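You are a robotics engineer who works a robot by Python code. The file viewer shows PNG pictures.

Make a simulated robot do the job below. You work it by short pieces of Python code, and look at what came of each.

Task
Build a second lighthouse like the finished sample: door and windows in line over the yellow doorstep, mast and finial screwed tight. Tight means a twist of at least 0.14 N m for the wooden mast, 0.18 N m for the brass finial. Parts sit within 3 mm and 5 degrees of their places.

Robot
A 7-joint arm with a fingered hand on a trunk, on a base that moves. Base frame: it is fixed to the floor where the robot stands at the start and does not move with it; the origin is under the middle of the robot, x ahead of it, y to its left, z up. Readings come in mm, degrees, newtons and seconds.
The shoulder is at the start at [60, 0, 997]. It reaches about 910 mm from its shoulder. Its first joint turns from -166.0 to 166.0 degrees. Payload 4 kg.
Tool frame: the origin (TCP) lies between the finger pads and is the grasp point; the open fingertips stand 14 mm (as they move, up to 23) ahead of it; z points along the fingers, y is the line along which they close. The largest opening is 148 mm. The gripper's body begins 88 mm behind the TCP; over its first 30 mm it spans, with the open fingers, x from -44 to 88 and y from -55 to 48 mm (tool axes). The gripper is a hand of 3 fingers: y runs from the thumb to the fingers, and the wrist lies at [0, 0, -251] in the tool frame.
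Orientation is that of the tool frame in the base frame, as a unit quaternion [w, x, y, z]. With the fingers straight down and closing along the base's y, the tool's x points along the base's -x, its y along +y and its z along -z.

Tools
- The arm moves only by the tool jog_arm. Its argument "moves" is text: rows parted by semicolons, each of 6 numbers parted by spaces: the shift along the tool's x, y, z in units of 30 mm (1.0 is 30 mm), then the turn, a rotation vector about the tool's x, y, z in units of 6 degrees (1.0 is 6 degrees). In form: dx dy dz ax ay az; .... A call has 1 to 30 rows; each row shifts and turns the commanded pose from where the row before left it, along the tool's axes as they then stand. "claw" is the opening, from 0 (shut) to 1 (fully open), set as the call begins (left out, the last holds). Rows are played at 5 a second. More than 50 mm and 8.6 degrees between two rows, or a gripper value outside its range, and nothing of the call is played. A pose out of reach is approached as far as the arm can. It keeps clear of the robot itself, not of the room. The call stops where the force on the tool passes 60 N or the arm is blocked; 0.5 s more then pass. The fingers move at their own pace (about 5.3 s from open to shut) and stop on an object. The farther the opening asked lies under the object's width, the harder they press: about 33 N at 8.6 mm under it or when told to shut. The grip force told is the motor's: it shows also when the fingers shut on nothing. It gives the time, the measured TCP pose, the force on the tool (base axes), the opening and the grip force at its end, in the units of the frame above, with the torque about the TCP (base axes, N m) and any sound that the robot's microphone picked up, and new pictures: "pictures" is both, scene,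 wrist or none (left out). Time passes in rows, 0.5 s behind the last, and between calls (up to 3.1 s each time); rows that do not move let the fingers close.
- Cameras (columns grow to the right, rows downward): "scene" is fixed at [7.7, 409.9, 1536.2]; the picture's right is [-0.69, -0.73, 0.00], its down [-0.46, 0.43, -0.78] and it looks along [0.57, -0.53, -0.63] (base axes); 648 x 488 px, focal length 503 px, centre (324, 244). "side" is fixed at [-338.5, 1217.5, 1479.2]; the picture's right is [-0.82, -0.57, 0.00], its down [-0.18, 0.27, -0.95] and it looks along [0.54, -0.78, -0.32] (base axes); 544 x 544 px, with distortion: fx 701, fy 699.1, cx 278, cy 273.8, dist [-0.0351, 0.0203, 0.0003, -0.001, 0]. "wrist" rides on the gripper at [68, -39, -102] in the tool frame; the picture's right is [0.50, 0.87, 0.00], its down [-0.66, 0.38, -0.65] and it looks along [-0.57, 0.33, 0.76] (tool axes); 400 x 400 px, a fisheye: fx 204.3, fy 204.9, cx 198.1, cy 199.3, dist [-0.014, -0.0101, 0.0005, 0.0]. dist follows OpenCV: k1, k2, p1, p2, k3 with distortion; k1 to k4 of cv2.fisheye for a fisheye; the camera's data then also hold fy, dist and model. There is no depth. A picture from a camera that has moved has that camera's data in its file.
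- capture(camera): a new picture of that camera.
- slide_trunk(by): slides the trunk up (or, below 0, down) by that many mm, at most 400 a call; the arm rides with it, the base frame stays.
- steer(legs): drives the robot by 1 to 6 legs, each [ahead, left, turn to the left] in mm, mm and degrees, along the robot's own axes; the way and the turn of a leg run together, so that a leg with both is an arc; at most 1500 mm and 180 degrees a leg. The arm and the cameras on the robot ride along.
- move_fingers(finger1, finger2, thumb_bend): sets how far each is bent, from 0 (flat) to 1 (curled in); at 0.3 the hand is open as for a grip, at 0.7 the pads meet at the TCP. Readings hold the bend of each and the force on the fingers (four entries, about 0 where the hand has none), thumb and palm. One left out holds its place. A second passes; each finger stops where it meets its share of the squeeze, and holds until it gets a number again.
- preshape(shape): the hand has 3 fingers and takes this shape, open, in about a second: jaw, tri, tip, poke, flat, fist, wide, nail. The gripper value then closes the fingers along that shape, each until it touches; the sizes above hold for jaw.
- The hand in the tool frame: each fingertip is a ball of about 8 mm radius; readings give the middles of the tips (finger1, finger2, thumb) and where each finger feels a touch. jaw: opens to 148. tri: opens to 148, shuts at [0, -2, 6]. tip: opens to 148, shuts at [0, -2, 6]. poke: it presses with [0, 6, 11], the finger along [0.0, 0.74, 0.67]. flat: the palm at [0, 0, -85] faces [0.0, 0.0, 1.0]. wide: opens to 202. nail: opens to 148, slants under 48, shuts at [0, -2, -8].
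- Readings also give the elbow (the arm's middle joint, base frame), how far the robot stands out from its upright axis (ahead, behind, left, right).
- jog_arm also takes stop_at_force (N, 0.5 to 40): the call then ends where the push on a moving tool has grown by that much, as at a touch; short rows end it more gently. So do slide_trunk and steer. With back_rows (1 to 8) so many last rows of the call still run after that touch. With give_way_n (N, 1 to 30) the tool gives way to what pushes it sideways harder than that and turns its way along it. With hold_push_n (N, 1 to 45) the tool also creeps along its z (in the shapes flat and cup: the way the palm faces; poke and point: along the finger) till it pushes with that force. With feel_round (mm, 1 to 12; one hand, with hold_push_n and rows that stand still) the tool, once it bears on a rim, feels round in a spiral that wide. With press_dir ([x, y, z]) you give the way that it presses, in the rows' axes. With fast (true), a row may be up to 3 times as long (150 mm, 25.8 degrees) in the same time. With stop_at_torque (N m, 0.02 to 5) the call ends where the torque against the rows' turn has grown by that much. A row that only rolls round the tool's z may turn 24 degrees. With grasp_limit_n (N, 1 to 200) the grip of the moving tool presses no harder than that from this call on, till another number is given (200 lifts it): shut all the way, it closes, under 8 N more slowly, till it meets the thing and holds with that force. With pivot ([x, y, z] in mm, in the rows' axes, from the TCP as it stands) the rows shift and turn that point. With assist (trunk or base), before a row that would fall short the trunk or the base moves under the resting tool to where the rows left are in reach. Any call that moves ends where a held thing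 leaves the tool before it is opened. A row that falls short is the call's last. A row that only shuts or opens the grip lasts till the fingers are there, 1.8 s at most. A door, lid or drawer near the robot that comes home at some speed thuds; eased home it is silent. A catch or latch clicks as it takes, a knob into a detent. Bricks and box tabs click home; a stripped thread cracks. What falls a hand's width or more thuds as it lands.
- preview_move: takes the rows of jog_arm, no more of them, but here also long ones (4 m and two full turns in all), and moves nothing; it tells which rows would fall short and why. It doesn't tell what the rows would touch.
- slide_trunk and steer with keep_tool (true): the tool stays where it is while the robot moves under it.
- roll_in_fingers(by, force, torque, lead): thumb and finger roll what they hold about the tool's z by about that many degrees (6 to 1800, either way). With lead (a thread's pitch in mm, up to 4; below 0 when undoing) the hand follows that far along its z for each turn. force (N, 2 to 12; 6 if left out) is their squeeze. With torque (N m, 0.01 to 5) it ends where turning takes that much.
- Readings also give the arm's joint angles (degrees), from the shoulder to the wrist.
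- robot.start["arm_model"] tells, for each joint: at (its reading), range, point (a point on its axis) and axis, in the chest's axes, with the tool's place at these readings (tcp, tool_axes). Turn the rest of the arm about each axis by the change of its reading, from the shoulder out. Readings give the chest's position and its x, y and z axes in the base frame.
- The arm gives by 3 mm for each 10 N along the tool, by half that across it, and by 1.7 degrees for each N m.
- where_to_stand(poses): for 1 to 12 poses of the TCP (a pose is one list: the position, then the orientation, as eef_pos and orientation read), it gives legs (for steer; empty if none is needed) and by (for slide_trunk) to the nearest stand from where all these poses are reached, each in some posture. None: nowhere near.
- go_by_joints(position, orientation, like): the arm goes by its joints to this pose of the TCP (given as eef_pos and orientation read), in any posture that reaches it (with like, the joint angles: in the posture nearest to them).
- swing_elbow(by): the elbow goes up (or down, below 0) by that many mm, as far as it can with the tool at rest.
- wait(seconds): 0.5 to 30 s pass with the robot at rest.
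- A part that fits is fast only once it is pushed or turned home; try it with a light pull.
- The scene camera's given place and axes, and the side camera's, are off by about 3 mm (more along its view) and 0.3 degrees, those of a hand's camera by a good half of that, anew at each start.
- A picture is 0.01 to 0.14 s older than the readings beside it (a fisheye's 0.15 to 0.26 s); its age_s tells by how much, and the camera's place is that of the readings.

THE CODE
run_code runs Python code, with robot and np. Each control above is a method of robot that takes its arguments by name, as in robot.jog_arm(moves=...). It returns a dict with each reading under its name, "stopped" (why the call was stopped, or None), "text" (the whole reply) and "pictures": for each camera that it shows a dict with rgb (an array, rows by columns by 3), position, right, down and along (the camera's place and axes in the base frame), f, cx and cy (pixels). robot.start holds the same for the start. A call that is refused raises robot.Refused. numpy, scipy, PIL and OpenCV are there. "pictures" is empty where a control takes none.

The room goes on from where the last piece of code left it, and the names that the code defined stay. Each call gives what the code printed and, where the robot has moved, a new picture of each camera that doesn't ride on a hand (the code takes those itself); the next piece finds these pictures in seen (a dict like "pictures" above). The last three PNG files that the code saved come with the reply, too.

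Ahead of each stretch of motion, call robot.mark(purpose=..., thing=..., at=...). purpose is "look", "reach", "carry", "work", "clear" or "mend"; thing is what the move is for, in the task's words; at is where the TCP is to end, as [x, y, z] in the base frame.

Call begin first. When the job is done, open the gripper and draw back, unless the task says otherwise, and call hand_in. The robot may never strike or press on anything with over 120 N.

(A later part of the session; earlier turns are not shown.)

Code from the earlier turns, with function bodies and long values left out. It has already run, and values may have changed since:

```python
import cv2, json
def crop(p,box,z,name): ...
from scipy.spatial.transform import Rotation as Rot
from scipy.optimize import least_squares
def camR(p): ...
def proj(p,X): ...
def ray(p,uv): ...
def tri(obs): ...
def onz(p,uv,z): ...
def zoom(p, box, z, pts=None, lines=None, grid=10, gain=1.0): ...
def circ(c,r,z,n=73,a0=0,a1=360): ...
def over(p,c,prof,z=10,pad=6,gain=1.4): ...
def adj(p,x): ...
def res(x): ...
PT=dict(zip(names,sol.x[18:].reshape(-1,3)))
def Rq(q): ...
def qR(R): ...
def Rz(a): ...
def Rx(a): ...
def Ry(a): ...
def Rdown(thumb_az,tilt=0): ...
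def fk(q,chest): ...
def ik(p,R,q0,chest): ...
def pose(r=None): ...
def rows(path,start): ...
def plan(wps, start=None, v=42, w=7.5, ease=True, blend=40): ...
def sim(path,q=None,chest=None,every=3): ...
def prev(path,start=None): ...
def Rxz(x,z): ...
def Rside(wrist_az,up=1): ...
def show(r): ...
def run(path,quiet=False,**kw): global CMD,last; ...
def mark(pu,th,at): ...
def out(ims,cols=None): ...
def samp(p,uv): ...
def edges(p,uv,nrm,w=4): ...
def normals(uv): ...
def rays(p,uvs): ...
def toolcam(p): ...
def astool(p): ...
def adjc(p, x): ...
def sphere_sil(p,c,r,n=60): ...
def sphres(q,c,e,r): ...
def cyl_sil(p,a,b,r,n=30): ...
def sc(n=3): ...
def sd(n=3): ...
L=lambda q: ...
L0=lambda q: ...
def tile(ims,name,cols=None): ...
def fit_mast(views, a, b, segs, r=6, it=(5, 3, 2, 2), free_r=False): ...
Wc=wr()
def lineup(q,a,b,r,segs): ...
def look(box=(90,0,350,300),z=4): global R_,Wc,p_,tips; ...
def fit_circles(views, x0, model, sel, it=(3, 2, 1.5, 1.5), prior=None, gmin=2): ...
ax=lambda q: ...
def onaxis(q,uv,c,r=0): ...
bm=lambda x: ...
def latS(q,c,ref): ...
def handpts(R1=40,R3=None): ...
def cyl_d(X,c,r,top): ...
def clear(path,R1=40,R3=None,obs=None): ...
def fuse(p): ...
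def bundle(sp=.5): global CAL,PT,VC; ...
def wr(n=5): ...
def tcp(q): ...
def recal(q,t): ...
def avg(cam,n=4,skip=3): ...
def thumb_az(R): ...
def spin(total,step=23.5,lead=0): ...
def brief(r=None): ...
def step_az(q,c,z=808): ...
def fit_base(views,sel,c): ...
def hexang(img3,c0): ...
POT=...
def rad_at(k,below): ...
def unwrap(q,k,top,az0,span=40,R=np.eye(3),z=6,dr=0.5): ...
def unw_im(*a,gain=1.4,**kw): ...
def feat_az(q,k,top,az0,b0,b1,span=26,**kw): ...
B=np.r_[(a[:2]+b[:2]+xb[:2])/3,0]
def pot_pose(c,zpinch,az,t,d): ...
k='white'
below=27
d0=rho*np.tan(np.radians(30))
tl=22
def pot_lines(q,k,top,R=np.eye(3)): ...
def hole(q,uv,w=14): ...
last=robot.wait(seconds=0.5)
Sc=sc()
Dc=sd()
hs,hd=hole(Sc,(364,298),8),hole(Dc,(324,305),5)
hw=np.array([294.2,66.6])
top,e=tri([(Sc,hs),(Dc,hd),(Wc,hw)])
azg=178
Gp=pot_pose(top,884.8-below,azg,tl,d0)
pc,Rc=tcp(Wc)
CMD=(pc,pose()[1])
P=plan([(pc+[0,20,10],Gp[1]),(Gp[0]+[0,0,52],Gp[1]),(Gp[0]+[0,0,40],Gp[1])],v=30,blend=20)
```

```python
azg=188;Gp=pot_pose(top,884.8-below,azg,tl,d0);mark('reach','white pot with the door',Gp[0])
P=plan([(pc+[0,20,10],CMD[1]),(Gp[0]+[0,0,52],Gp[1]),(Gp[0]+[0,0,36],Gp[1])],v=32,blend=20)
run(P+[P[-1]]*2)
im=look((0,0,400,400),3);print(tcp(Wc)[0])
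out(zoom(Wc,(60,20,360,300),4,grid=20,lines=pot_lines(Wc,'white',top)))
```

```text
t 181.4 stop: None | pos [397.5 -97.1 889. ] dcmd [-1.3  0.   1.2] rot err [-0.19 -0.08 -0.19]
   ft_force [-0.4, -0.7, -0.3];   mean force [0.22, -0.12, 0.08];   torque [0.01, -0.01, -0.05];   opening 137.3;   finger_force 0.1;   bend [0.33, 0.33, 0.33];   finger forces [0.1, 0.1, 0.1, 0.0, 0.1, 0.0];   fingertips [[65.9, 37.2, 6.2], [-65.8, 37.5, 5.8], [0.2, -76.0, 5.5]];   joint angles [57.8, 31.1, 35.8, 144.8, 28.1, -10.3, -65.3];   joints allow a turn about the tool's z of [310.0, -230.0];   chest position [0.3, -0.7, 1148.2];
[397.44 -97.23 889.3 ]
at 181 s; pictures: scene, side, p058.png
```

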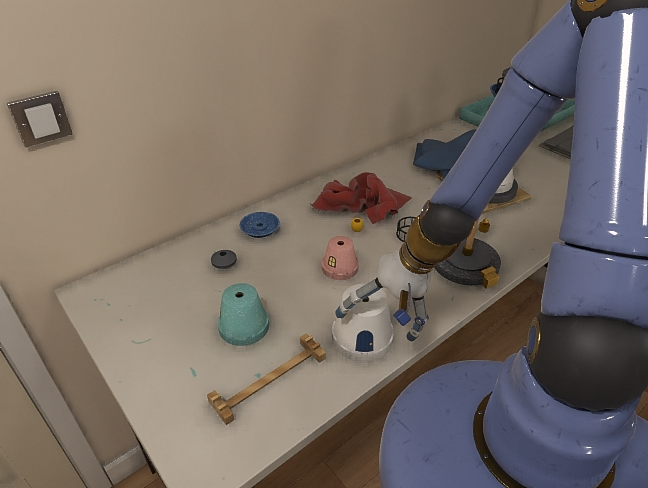

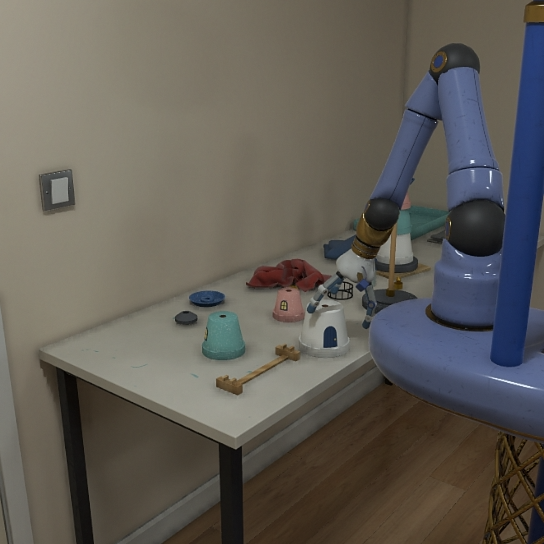

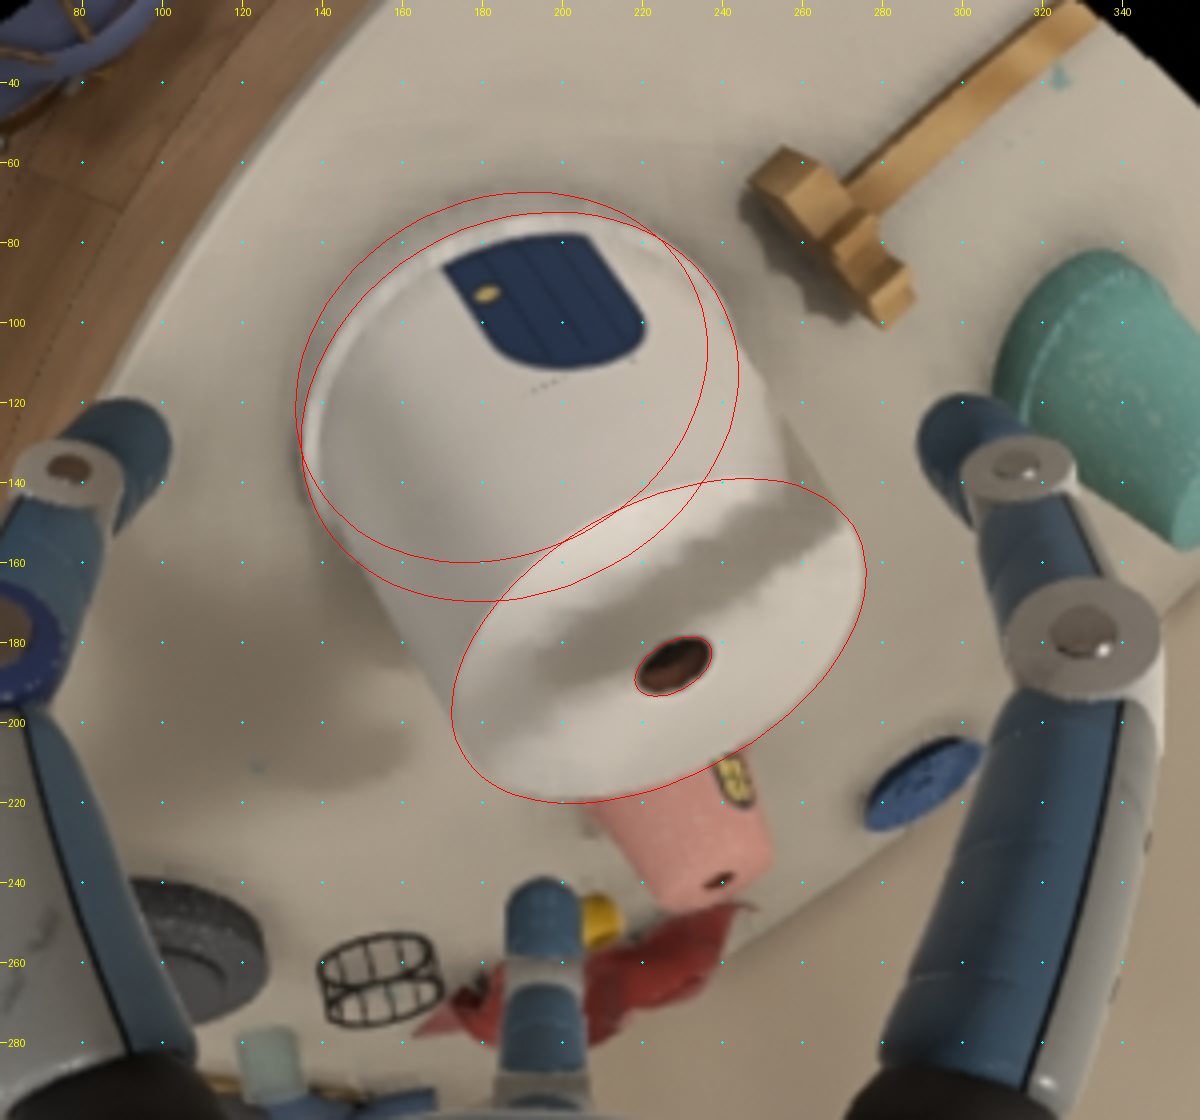

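```python
CMD=(tcp(Wc)[0],CMD[1]);Gp=pot_pose(top,885.3-below,azg,tl,d0)
run(plan([Gp],v=20),claw=0.82,grasp_limit_n=24,quiet=True)
last=robot.move_fingers(finger1=0.43,finger2=0.43);show(last)
look();out(zoom(Wc,(60,40,360,300),4,grid=20,lines=pot_lines(Wc,'white',top)))
```

```text
t 184.0 stop: None | pos [400.1 -98.8 851.8] dcmd [ 1.3 -1.7 -0.5] rot err [0.01 0.02 0.01]
   ft_force [-0.1, -0.3, 0.5];   mean force [0.55, 0.62, 0.47];   torque [0.05, -0.02, 0.04];   opening 95.2;   finger_force 7.7;   bend [0.43, 0.42, 0.39];   finger forces [7.9, 7.8, 0.0, 0.1, 0.0, 0.1];   fingertips [[50.0, 28.2, 5.4], [-52.5, 29.0, 6.5], [-0.1, -68.7, 6.1]];   touch [[45.3, 27.7, 7.4], [-46.6, 27.8, 6.0], None];   joint angles [56.6, 40.3, 34.0, 143.1, 24.9, -17.2, -65.6];   chest position [0.3, -0.8, 1148.2];
at 184 s; pictures: scene, side, p059.png
```

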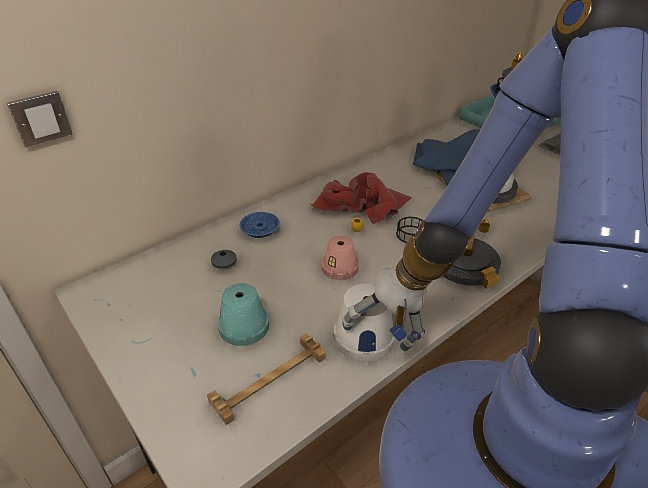

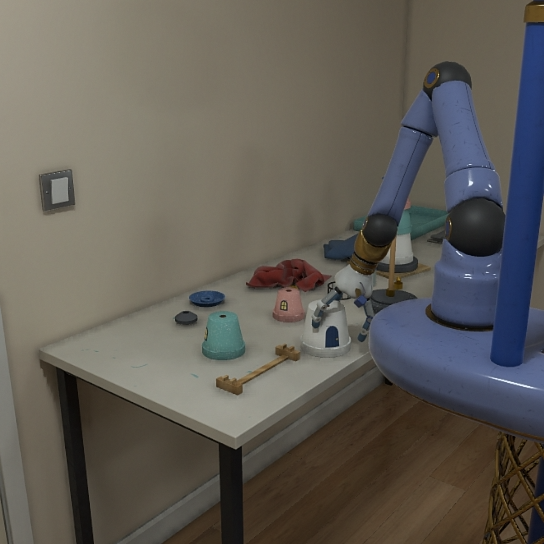

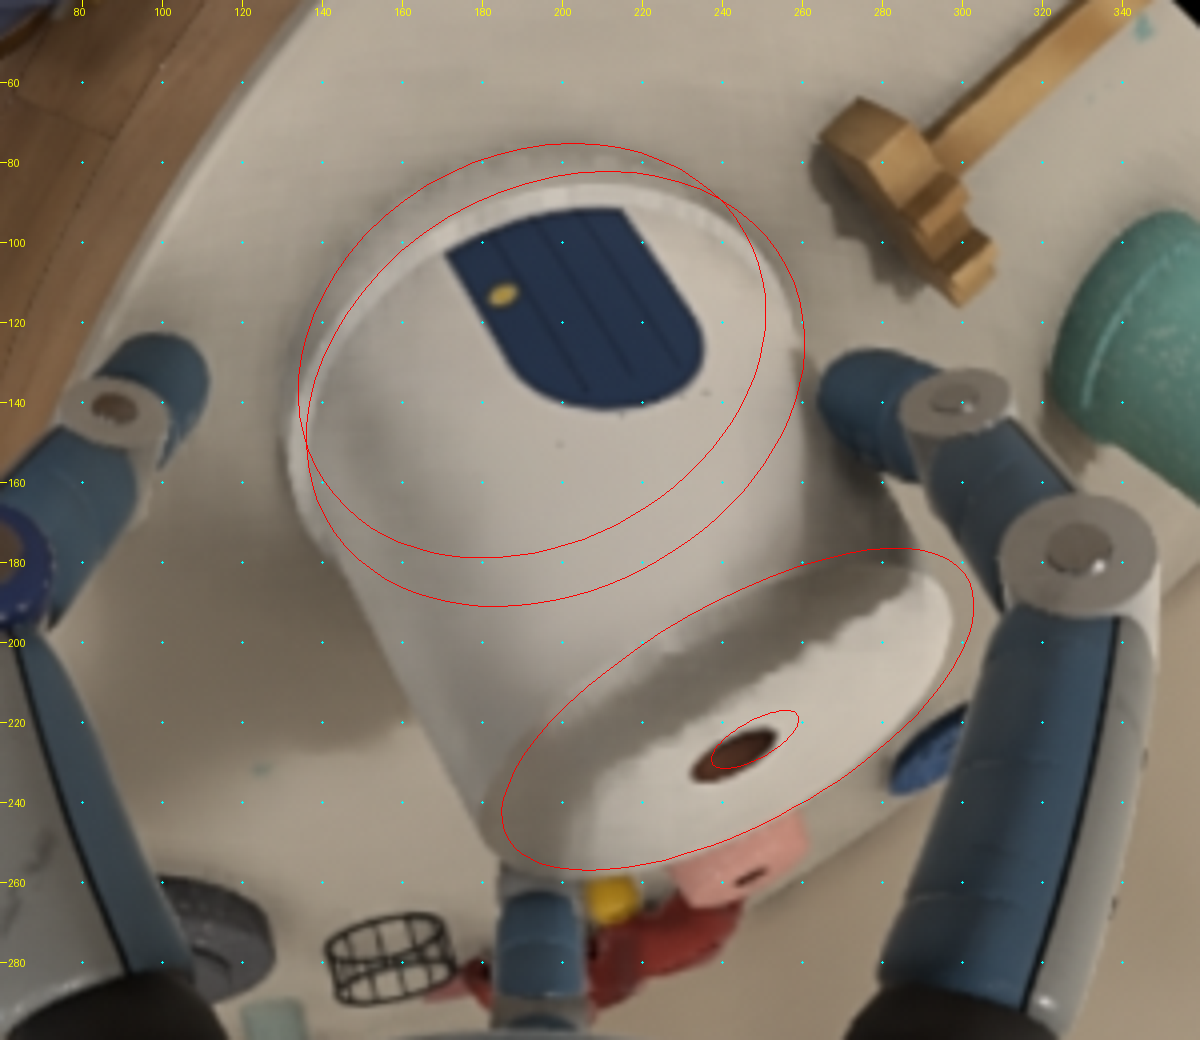

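```python
def rev_pts(q,prof,c,R,extra=()):
    # outline points (local) of a body of revolution; prof: (r,z) from top to bottom
    o=(q['position']-c)@R;az=np.degrees(np.arctan2(o[1],o[0]));D=np.hypot(o[0],o[1]);S=[]
    def lim(p0,p1):
        (r0,z0),(r1,z1)=p0,p1
        return np.degrees(np.arccos(np.clip((r0+(r1-r0)*(o[2]-z0)/(z1-z0))/D,-1,1)))
    r,z=prof[0];l=lim(prof[0],prof[1]);S.append(circ([0,0],r,z,60,az-177,az+177) if o[2]>z else circ([0,0],r,z,24,az-l,az+l))
    for p0,p1 in zip(prof,prof[1:]):
        if abs(p0[1]-p1[1])>5 and 3<lim(p0,p1)<177:
            for s in(1,-1):
                a=np.radians(az+s*lim(p0,p1));n=max(3,int(abs(p0[1]-p1[1])/4));t=np.linspace(.1,.9,n);r=p0[0]+(p1[0]-p0[0])*t;S.append(np.c_[r*np.cos(a),r*np.sin(a),p0[1]+(p1[1]-p0[1])*t])
    r,z=prof[-1];l=lim(prof[-2],prof[-1]);S.append(circ([0,0],r,z,30,az-l,az+l))
    for r,z,w in extra:
        if o[2]>z+4:S.append(circ([0,0],r,z,30,az-w,az+w))
    return S
def fit_rev(views,prof,c0,extra=(),rv0=(0,0),it=(6,4,2.5,1.5,1.5),prior=(10,10,10,5,5),gmin=2.5,quiet=False):
    x0=np.r_[c0,rv0].astype(float);x=x0.copy();RR=lambda x:Rot.from_rotvec(np.radians([x[3],x[4],0])).as_matrix()
    for w in it:
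        E=[]
        for q in views:
            fe=q.get('model')=='fisheye';Ls=[];es=[];ns=[]
            for L in rev_pts(q,prof,x[:3],RR(x),extra):
                uv=proj(q,L@RR(x).T+x[:3]);n=normals(uv);e,g,_=edges(q,uv,n,w if fe else min(w,3));k=g>gmin
                if fe:k&=(np.hypot(uv[:,0]-198,uv[:,1]-199)<214)&(uv[:,1]>2)&(uv[:,1]<295)&(uv[:,0]>2)&(uv[:,0]<397)
                Ls.append(L[k]);es.append(e[k]);ns.append(n[k])
            E.append((q,np.vstack(Ls),np.vstack(es),np.vstack(ns),.5 if fe else .35))
        def res(x): return np.r_[np.concatenate([((proj(q,L@RR(x).T+x[:3])-e)*n).sum(1)/s for q,L,e,n,s in E]),(x-x0)/prior]
        def loss(z):
            rho=np.array([np.log1p(z),1/(1+z),-1/(1+z)**2]);rho[:,-5:]=[z[-5:],np.ones(5),np.zeros(5)];return rho
        s=least_squares(res,x,loss=loss);x=s.x
    if not quiet:print('pose',x,'n',len(s.fun),'med %.2f'%np.median(np.abs(s.fun)))
    return x[:3],RR(x)
def rev_lines(q,prof,c,R,extra=()): return [proj(q,L@R.T+c) for L in rev_pts(q,prof,c,R,extra)]
def pot_prof(k): o=POT[k];return [(o['rt'],0),(o['rb'],o['hr']-o['h']),(o['rr'],o['hr']-o['h']),(o['rr'],-o['h'])]
def pot_ex(k): o=POT[k];return [(7.8,0,174)]
def view(q,prof,c,R,extra=(),size=640,gain=1.25,pad=8,pts=None):
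    L=rev_lines(q,prof,c,R,extra);A=np.vstack(L);box=(int(A[:,0].min()-pad),int(A[:,1].min()-pad),int(A[:,0].max()+pad),int(A[:,1].max()+pad))
    return zoom(q,box,max(1,size//max(box[2]-box[0],box[3]-box[1])),lines=L,gain=gain,grid=10,pts=pts)
last=robot.move_fingers(finger1=0.445,finger2=0.445);show(last)
mark('carry','white pot with the door',pot_pose(B,802+105.5-below,azg+28.7,tl,27)[0])
run([(CMD[0]+[0,0,z],CMD[1]) for z in(2,6,14,24,30,30,30)])
look();Sc=sc();Dc=sd();pc,Rc=tcp(Wc)
c,Rp=fit_rev([Wc,Sc,Dc],pot_prof(k),top+[-2,-2,28],pot_ex(k));print((c-pc)@Rc)
out([view(q,pot_prof(k),c,Rp,pot_ex(k)) for q in(Wc,Sc,Dc)])
```

```text
t 184.9 stop: None | pos [400.3 -98.8 851.7] dcmd [ 1.5 -1.7 -0.6] rot err [-0.15  0.01 -0.02]
   ft_force [0.0, -0.7, 0.2];   mean force [0.5, -0.66, 0.54];   torque [-0.04, 0.02, 0.0];   opening 95.2;   finger_force 9.8;   bend [0.43, 0.42, 0.39];   finger forces [9.1, 10.1, 0.0, 0.0, 0.0, 0.0];   fingertips [[50.6, 28.7, 4.6], [-52.5, 29.0, 6.5], [-0.1, -68.7, 6.1]];   touch [[45.6, 28.0, 5.9], [-46.5, 28.0, 6.0], None];   joint angles [56.5, 40.3, 34.0, 143.1, 25.0, -17.3, -65.6];   chest position [0.3, -0.9, 1148.2];
t 186.4 stop: None | pos [400.1 -99.1 882.4] dcmd [ 1.3 -2.   0.1] rot err [ 0.01  0.19 -0.07]
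   ft_force [0.3, -0.5, -3.0];   mean force [0.04, 0.05, -2.94];   torque [-0.03, 0.08, -0.04];   opening 95.5;   finger_force 9.5;   bend [0.43, 0.43, 0.39];   finger forces [9.5, 9.6, 0.0, 0.0, 0.0, 0.1];   fingertips [[51.9, 30.0, 5.8], [-52.3, 28.4, 6.1], [-0.1, -68.7, 6.1]];   touch [[46.2, 27.7, 5.7], [-46.4, 27.3, 6.5], None];   joint angles [56.7, 32.4, 34.7, 144.2, 26.8, -10.9, -64.2];   joints allow a turn about the tool's z of [310.0, -230.0];   chest position [0.5, -0.8, 1148.2];
pose [425.91 -96.92 915.07   0.64  -1.02] n 430 med 0.91
[ -1.56  35.91 -20.39]
at 186 s; pictures: scene, side, p060.png
```

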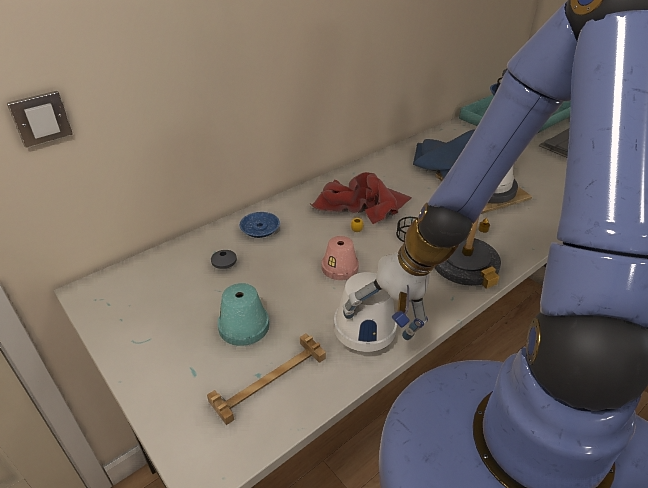

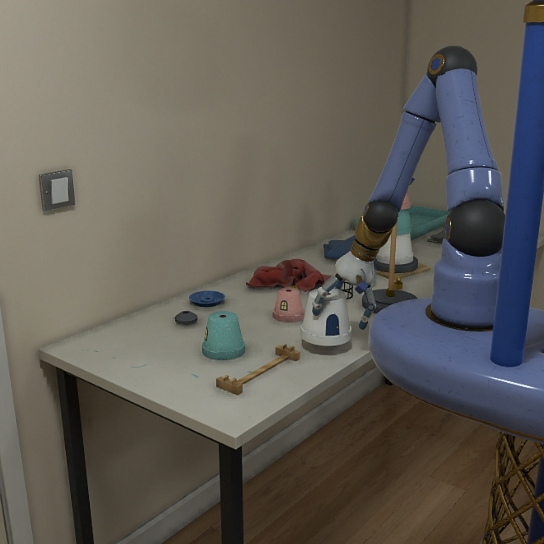

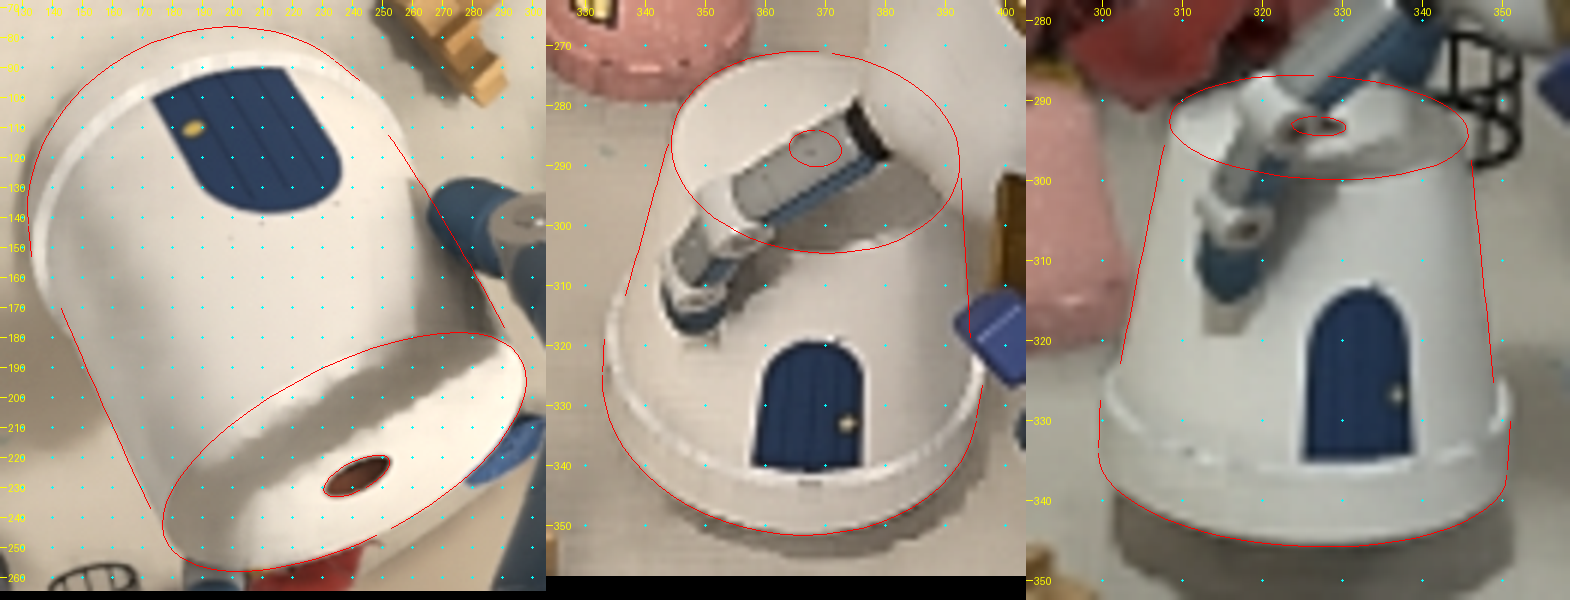

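```python
da=[feat_az(q,k,c,136,55,82,R=Rp) for q in(Wc,Sc,Dc)];print(da);door=np.mean([d[0] for d in da])
STEP=164.9;ct=(c-pc)@Rc;CMD=(pc,CMD[1]);Rh=Rz(STEP-door)@CMD[1]
def at_top(z,xy=None): return (np.r_[(B if xy is None else xy)[:2],z]-Rh@ct,Rh)
P=plan([(pc+[0,-30,150],CMD[1]),(at_top(1262,B+[0,120,0])[0],Rz(-6)@Rh),at_top(1262),at_top(1170)],v=38,blend=40);print(len(P))
pts=np.array([p+R@ct for p,R in P]);dd=np.hypot(*(pts[:,:2]-B[:2]).T);print(np.c_[dd,pts[:,2]-105.5-1127].round().tolist())
r=robot.preview_move(moves=rows(P,CMD));print(r['text'])
if 'every row' in r['text']:
    run(P+[P[-1]]*2)
    look();Sc=sc();Dc=sd();pc,Rc=tcp(Wc)
    c,Rp=fit_rev([Wc,Sc,Dc],pot_prof(k),pc+Rc@ct,pot_ex(k));print((c-pc)@Rc)
    a,b=fit_mast([Sc,Dc,Wc],B+[0,0,810],B+[0,0,1126],[[(25,200,(0,1))]]*2+[[(30,110,(0,1))]],r=6.9,free_r=True);print(a,b)
    out([view(q,pot_prof(k),c,Rp,pot_ex(k),pad=40) for q in(Wc,Sc,Dc)])
```

```text
[[[136.0, 136.0, 135.9], [35.0, 35.3, 35.5]], [[136.6, 136.8, 136.8], [34.5, 34.5, 34.8]], [[136.7, 136.8, 137.0], [34.0, 33.8, 34.3]]]
19
[[325.0, -305.0], [320.0, -281.0], [313.0, -244.0], [306.0, -207.0], [294.0, -172.0], [275.0, -142.0], [250.0, -115.0], [225.0, -88.0], [201.0, -61.0], [176.0, -34.0], [151.0, -7.0], [125.0, 17.0], [93.0, 28.0], [57.0, 30.0], [23.0, 27.0], [3.0, 9.0], [0.0, -25.0], [0.0, -50.0], [0.0, -62.0]]
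every row is in reach
fingertips at the last pose, as now bent (base frame): [[390.0, -379.0, 1142.0], [451.0, -463.0, 1142.0], [347.0, -474.0, 1105.0]]
t 190.7 stop: None | pos [ 397.  -440.3 1137.8] dcmd [-0.5 -1.9  0.2] rot err [-0.27  0.03 -0.08]
   ft_force [1.1, -0.2, -3.3];   mean force [0.05, -0.21, -3.66];   torque [-0.05, 0.07, -0.01];   opening 95.6;   finger_force 9.7;   bend [0.42, 0.43, 0.39];   finger forces [9.4, 9.5, 0.1, 0.0, 0.0, 0.1];   fingertips [[51.9, 30.0, 5.8], [-51.2, 26.9, 5.5], [-0.1, -68.7, 6.1]];   touch [[45.9, 28.0, 6.6], [-46.0, 27.4, 6.9], None];   joint angles [73.3, 38.9, 20.5, 62.7, 9.3, 81.5, -94.8];   joints allow a turn about the tool's z of [280.0, -110.0];   chest position [0.5, -1.0, 1148.2];
pose [ 418.18 -425.46 1170.48    1.03   -0.42] n 434 med 0.82
[ -1.27  35.39 -20.57]
fit r 7.34 med res 0.40
[ 419.52 -425.37  810.  ] [ 419.48 -425.35 1126.  ]
at 191 s; pictures: scene, side, p061.png
```

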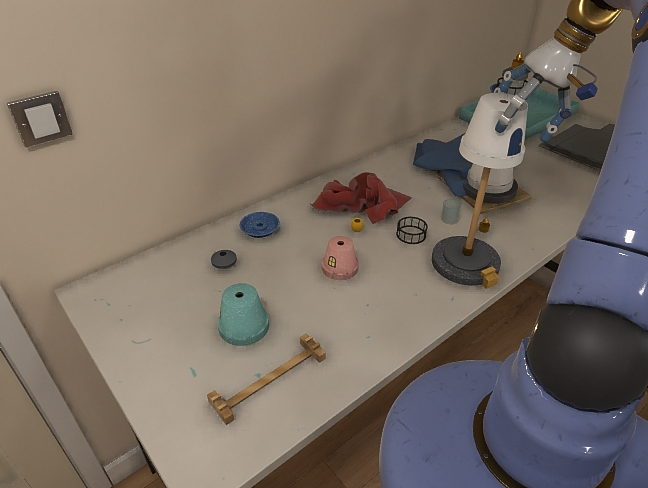

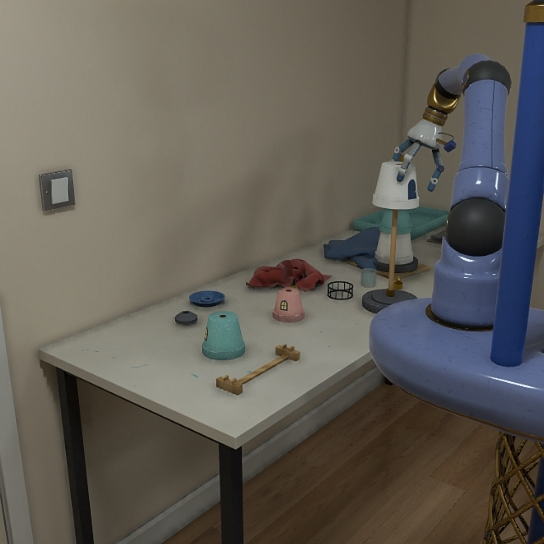

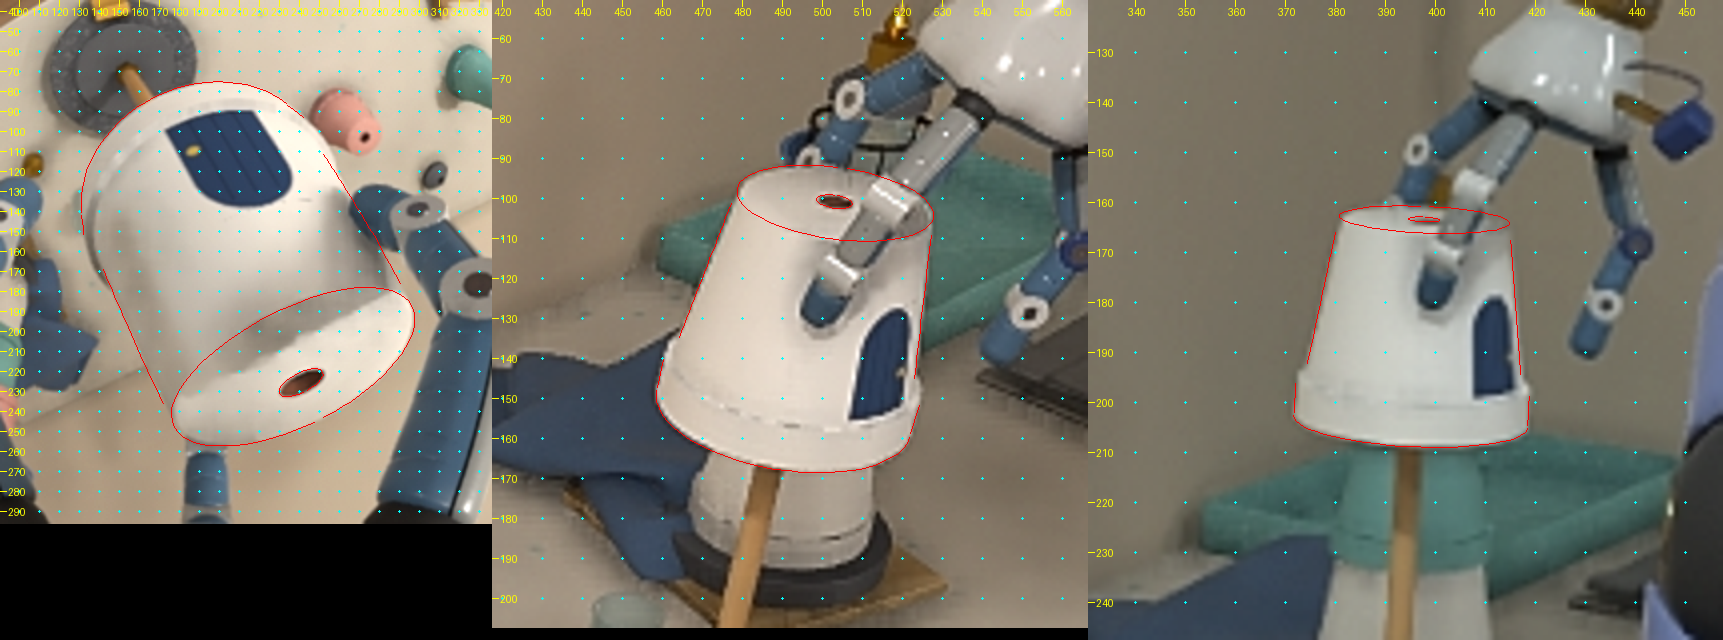

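```python
ct=(c-pc)@Rc;CMD=(pc,CMD[1]);Rh=Rp.T@CMD[1];B=np.array([419.4,-425.0,0])
P=[at_top(z) for z in(1163,1152,1141,1134,1129,1124,1120,1117,1117,1117)]
run(P[:4],quiet=True);run(P[4:],stop_at_force=3)
look();Sc=sc();Dc=sd();pc,Rc=tcp(Wc)
c,Rp=fit_rev([Wc,Sc,Dc],pot_prof(k),pc+Rc@ct,pot_ex(k));print((c-pc)@Rc)
def axl(q,c,h=25): return [proj(q,np.linspace(c,c+[0,0,h],5)),proj(q,circ(c,7.8,c[2]))]
def near(q,c,w,z,gain=1.3,lines=None,**kw):
    u,v=proj(q,c)[0].astype(int);return zoom(q,(u-w,v-w,u+w,v+w),z,gain=gain,lines=lines,**kw)
out([near(Wc,c,30,12,lines=axl(Wc,c)),near(Sc,c,15,24,lines=axl(Sc,c))])
```

```text
t 193.3 stop: None | pos [ 398.4 -437.3 1083.6] dcmd [ 0.2  2.1 -1.5] rot err [ 0.   -0.29  0.03]
   ft_force [-0.4, 0.6, -3.4];   mean force [0.08, 0.05, -3.63];   torque [-0.08, 0.1, -0.01];   opening 95.6;   finger_force 9.7;   bend [0.42, 0.43, 0.39];   finger forces [9.5, 9.5, 0.0, 0.0, 0.0, 0.0];   fingertips [[51.9, 30.0, 5.8], [-51.2, 26.9, 5.5], [-0.1, -68.7, 6.1]];   touch [[45.5, 27.4, 6.5], [-46.7, 27.2, 6.8], None];   joint angles [73.5, 39.7, 20.1, 70.6, 8.9, 72.5, -97.0];   joints allow a turn about the tool's z of [290.0, -110.0];   chest position [0.5, -1.0, 1148.2];
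pose [ 419.1  -423.01 1116.44    0.52   -0.56] n 441 med 0.83
[ -1.03  35.01 -21.05]
at 193 s; pictures: scene, side, p062.png
```

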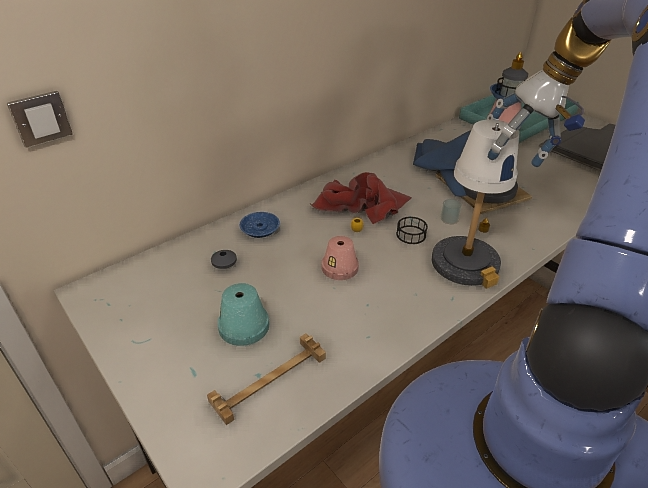

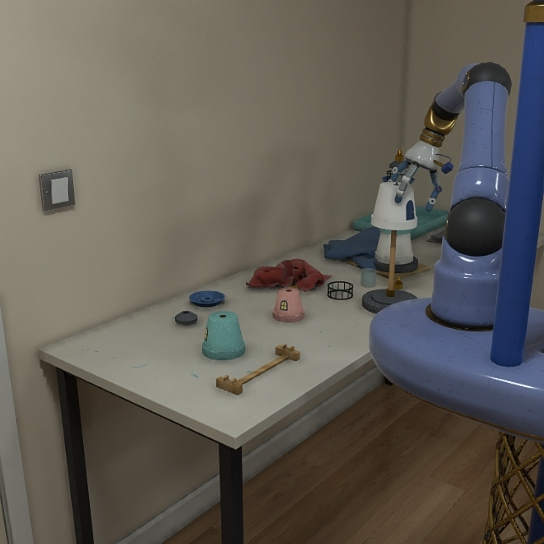

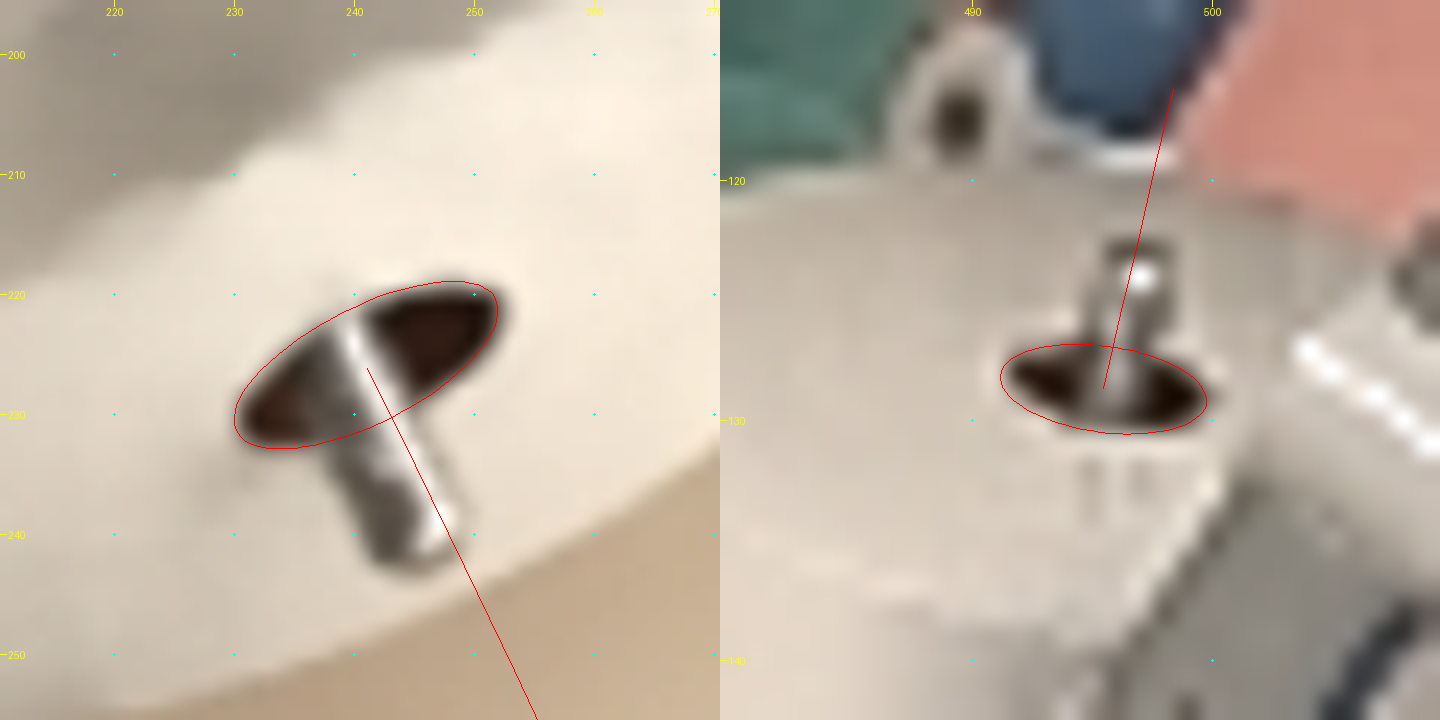

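```python
X,e=tri([(Wc,np.array((245.2,240.3))),(Sc,np.array((497,123.4)))]);print(X,e,X-c)
d=np.r_[(X-c)[:2],0];p0,R0=CMD
P=[(p0+d-[0,0,z],R0) for z in(0.5,2,4,6,8,10,13,17,22,27,32,37,42,47,52,57,62,67,72,77)]
run(P,stop_at_force=3.5)
look();Sc=sc();Dc=sd();pc,Rc=tcp(Wc)
c,Rp=fit_rev([Wc,Sc,Dc],pot_prof(k),pc+Rc@ct,pot_ex(k));print((c-pc)@Rc)
out([view(q,pot_prof(k),c,Rp,pot_ex(k),pad=40) for q in(Wc,Sc,Dc)])
```

```text
[ 419.33 -424.64 1126.39] [array([0. , 0.2]), array([-0. ,  0.1])] [ 0.23 -1.63  9.95]
t 197.7 stop: None | pos [ 398.1 -438.9 1005.6] dcmd [-0.3  2.2 -2.5] rot err [ 0.   -0.29  0.03]
   ft_force [-0.4, 0.0, -4.0];   torque [-0.05, 0.09, -0.03];   opening 95.6;   finger_force 9.3;   bend [0.42, 0.43, 0.39];   finger forces [9.6, 9.6, 0.1, 0.0, 0.0, 0.0];   fingertips [[51.9, 30.0, 5.8], [-51.2, 26.9, 5.5], [-0.1, -68.7, 6.1]];   touch [[45.3, 28.0, 6.5], [-46.5, 27.9, 6.8], None];   joint angles [73.7, 44.7, 19.5, 76.4, 8.6, 62.4, -99.9];   joints allow a turn about the tool's z of [300.0, -110.0];   chest position [0.5, -1.2, 1148.2];
pose [ 419.03 -424.55 1038.6     0.64   -0.73] n 440 med 0.88
[ -1.25  35.34 -20.53]
at 198 s; pictures: scene, side, p063.png
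```

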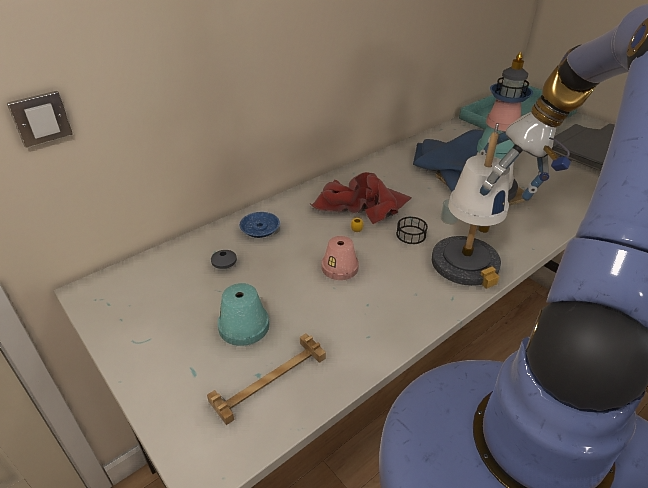

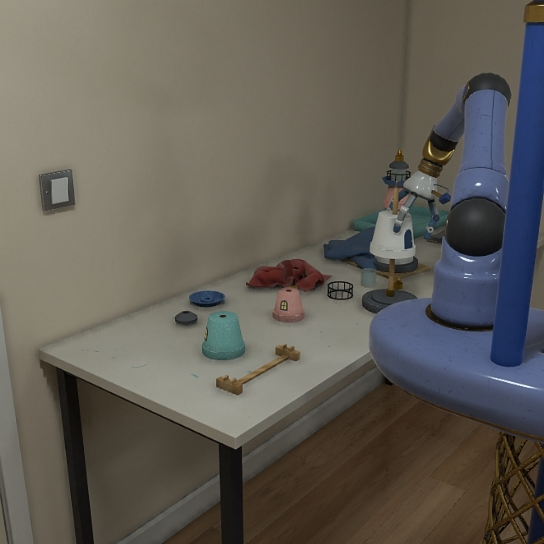

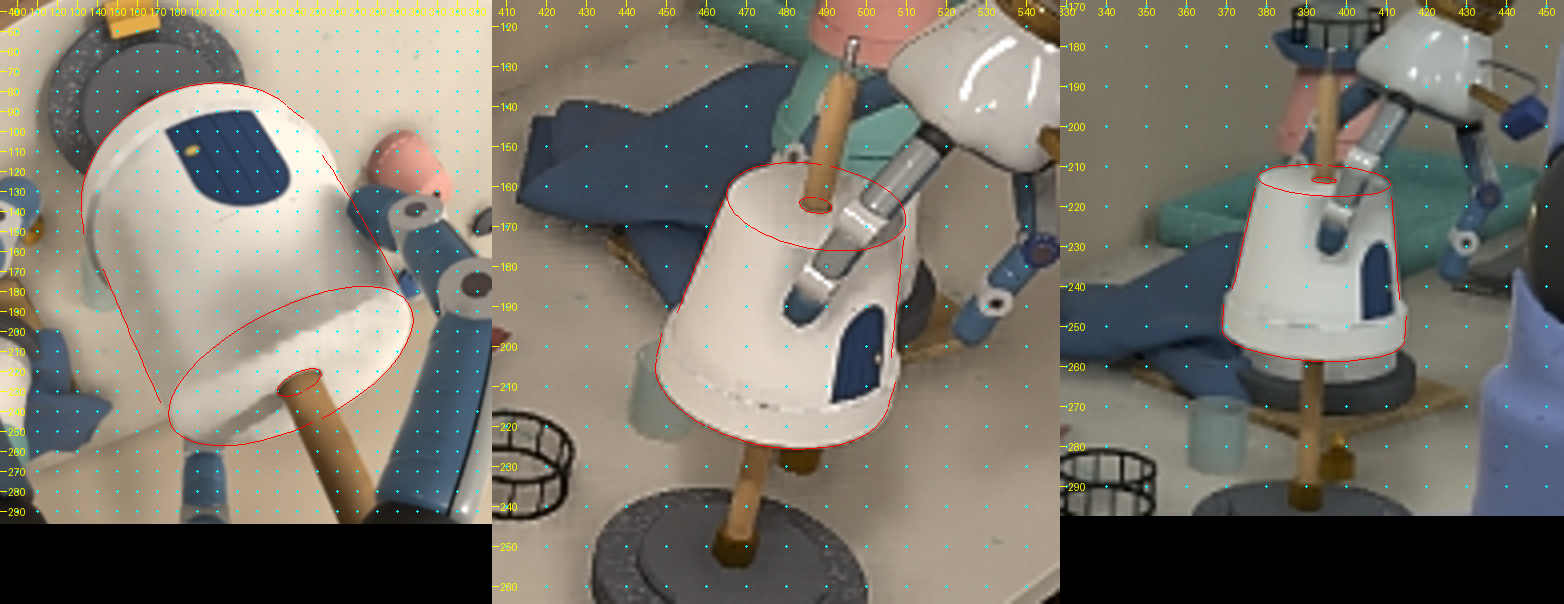

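```python
def turn_about(T,piv,Rw): return (piv+Rw@(T[0]-piv),Rw@T[1])
T=turn_about(CMD,CMD[0]+CMD[1]@ct,Rot.from_rotvec(np.radians([-.45,.5,0])).as_matrix())
P=plan([(T[0]-[0,0,c[2]-926],T[1])],v=16);run(P+[P[-1]]*2)
look();Sc=sc();Dc=sd();pc,Rc=tcp(Wc)
c,Rp=fit_rev([Wc,Sc,Dc],pot_prof(k),pc+Rc@ct,pot_ex(k));print((c-pc)@Rc)
print([feat_az(q,k,c,165,55,82,R=Rp) for q in(Wc,Sc,Dc)])
def radial(q,az,c,segs): return [proj(q,np.linspace(circ(c,r0,z0,1,az,az)[0],circ(c,r1,z1,1,az,az)[0],8)) for r0,z0,r1,z1 in segs]
out([zoom(Wc,(130,20,260,150),8,gain=1.2,lines=radial(Wc,STEP,B,[(62,812,73,812),(73,803,86,803),(86,803,86,781),(50,c[2]-45,56.5,c[2]-86)])),view(Sc,pot_prof(k),c,Rp,pot_ex(k),pad=22,size=900)])
```

```text
t 200.2 stop: None | pos [ 397.  -440.3  893.6] dcmd [-1.2  1.  -2.2] rot err [ 0.08 -0.22  0.08]
   ft_force [0.3, -0.1, -2.4];   mean force [0.35, 0.39, -2.98];   torque [-0.04, 0.09, -0.01];   opening 95.6;   finger_force 9.4;   bend [0.42, 0.43, 0.39];   finger forces [9.4, 9.3, 0.0, 0.0, 0.0, 0.0];   fingertips [[51.9, 30.0, 5.8], [-51.2, 26.9, 5.5], [-0.1, -68.7, 6.1]];   touch [[45.7, 28.7, 6.4], [-46.2, 26.7, 7.2], None];   joint angles [72.8, 55.0, 18.3, 78.4, 7.2, 50.6, -103.1];   joints allow a turn about the tool's z of [300.0, -110.0];   chest position [0.5, -1.1, 1148.2];
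pose [ 419.22 -425.52  926.44    0.34   -0.16] n 426 med 0.85
[ -1.41  35.37 -20.58]
[[[164.4, 164.3, 164.2], [34.8, 35.0, 35.2]], [[164.7, 165.2, 165.9], [33.7, 34.5, 35.5]], [[165.4, 164.8, 165.1], [35.2, 34.0, 34.2]]]
at 200 s; pictures: scene, side, p064.png
```

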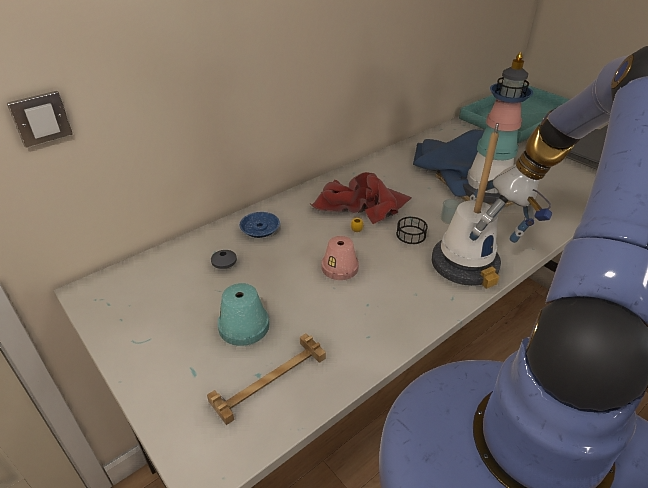

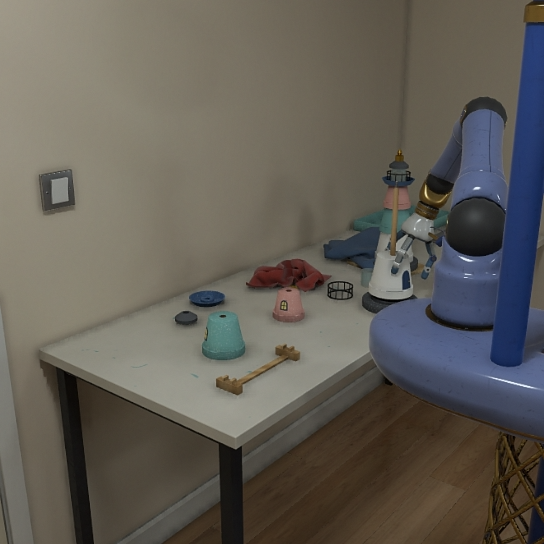

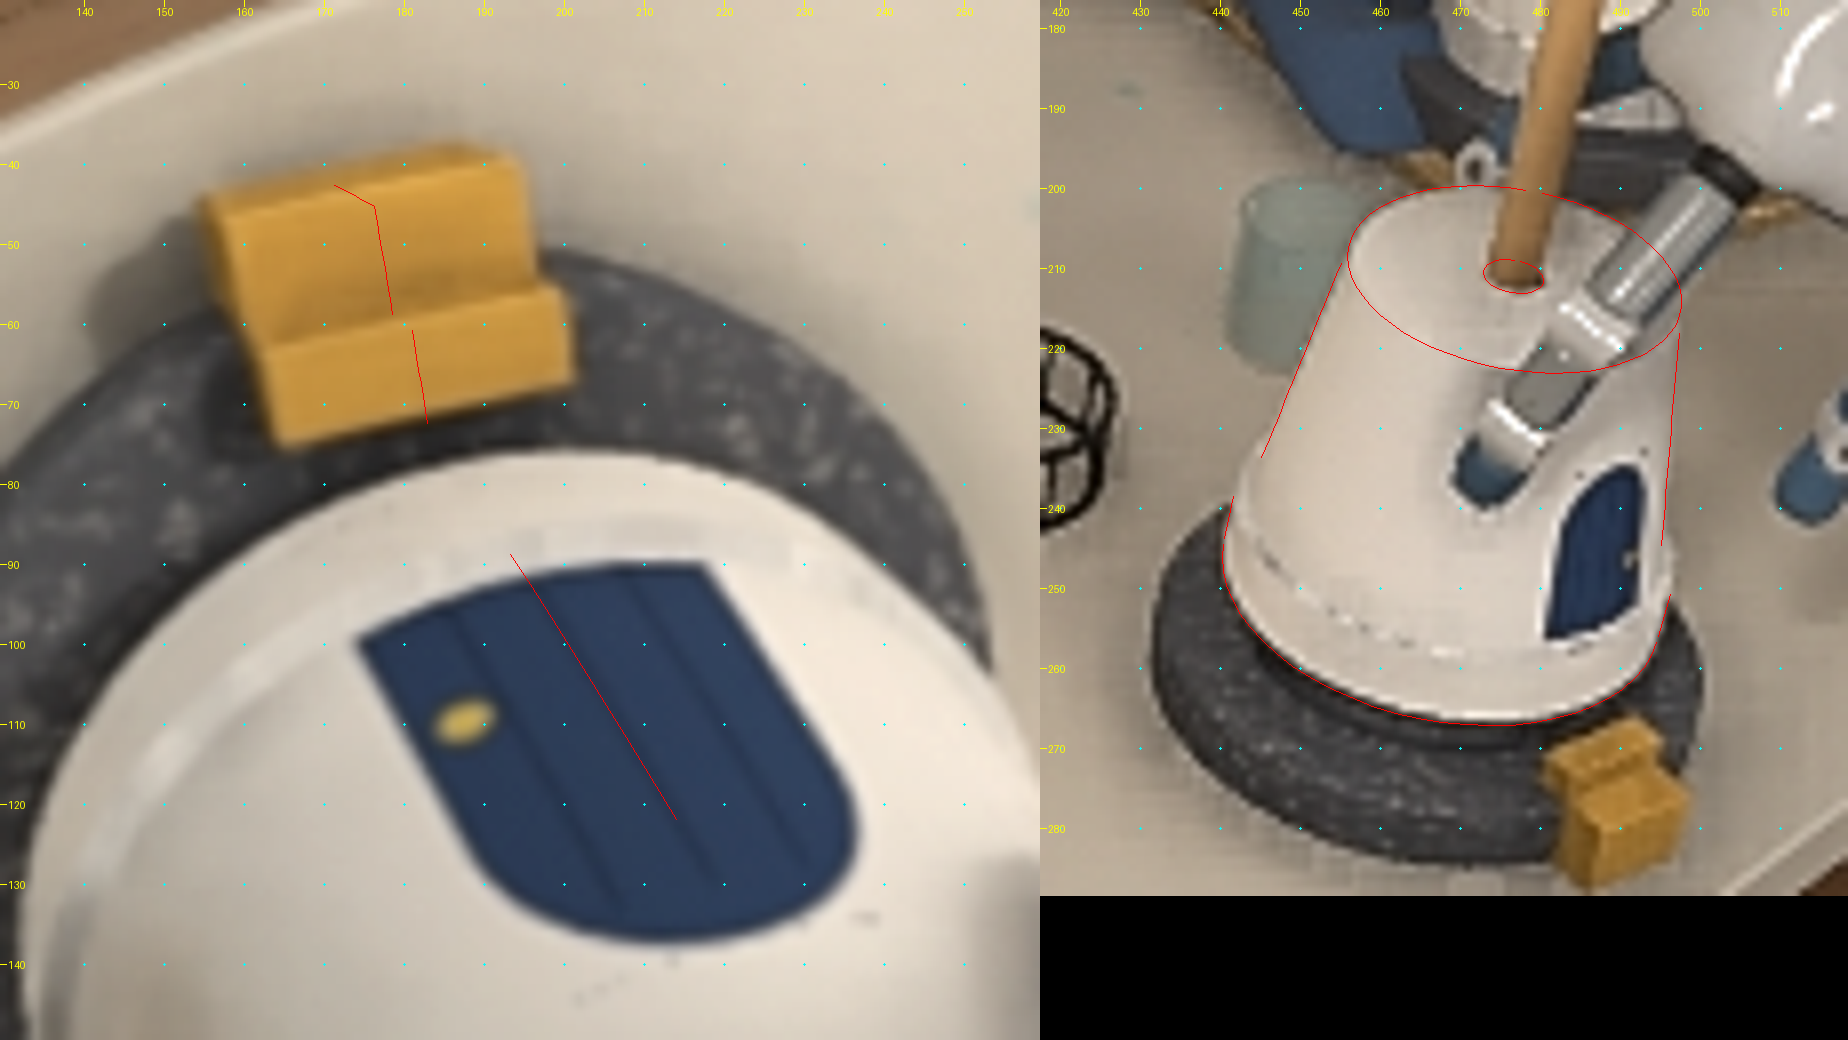

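```python
p0,R0=CMD;p0=p0+[0,.4,0]
run([(p0-[0,0,z],R0) for z in(2,5,8,10,12,14,15.5,17,18,19,20,21,22,23,24,25)],stop_at_force=4.5)
look();Sc=sc();Dc=sd();pc,Rc=tcp(Wc)
c,Rp=fit_rev([Wc,Sc,Dc],pot_prof(k),pc+Rc@ct,pot_ex(k));print((c-pc)@Rc)
out([zoom(Wc,(110,30,290,200),5,gain=1.2),view(Sc,pot_prof(k),c,Rp,pot_ex(k),pad=16,size=900)])
```

```text
t 203.3 stop: stopped in row 13: the force on the tool changed by as much as was asked; the commanded pose now lies on the row's line, as far along as the tool got | pos [ 398.6 -439.3  874.7] dcmd [0.4 1.6 3.9] rot err [ 0.41 -0.11 -0.01]
   ft_force [-1.9, 0.4, -1.0];   torque [0.09, 0.12, -0.02];   opening 95.6;   finger_force 7.0;   bend [0.42, 0.42, 0.39];   finger forces [7.4, 6.4, 0.0, 0.0, 0.0, 0.1];   fingertips [[51.9, 30.0, 5.8], [-51.8, 28.2, 6.2], [-0.1, -68.7, 6.1]];   touch [[47.0, 28.0, 6.6], [-45.7, 28.9, 6.1], None];   joint angles [72.7, 57.2, 18.2, 78.0, 7.1, 49.1, -103.5];   joints allow a turn about the tool's z of [310.0, -100.0];   chest position [0.4, -1.0, 1148.2];   stopped in row 13 the force on the tool changed by as much as was asked; the commanded pose now lies on the row's line, as far along as the tool got;
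pose [ 420.5  -424.12  907.79    0.29    0.43] n 411 med 0.88
[ -1.12  35.88 -20.92]
at 203 s; pictures: scene, side, p065.png
```

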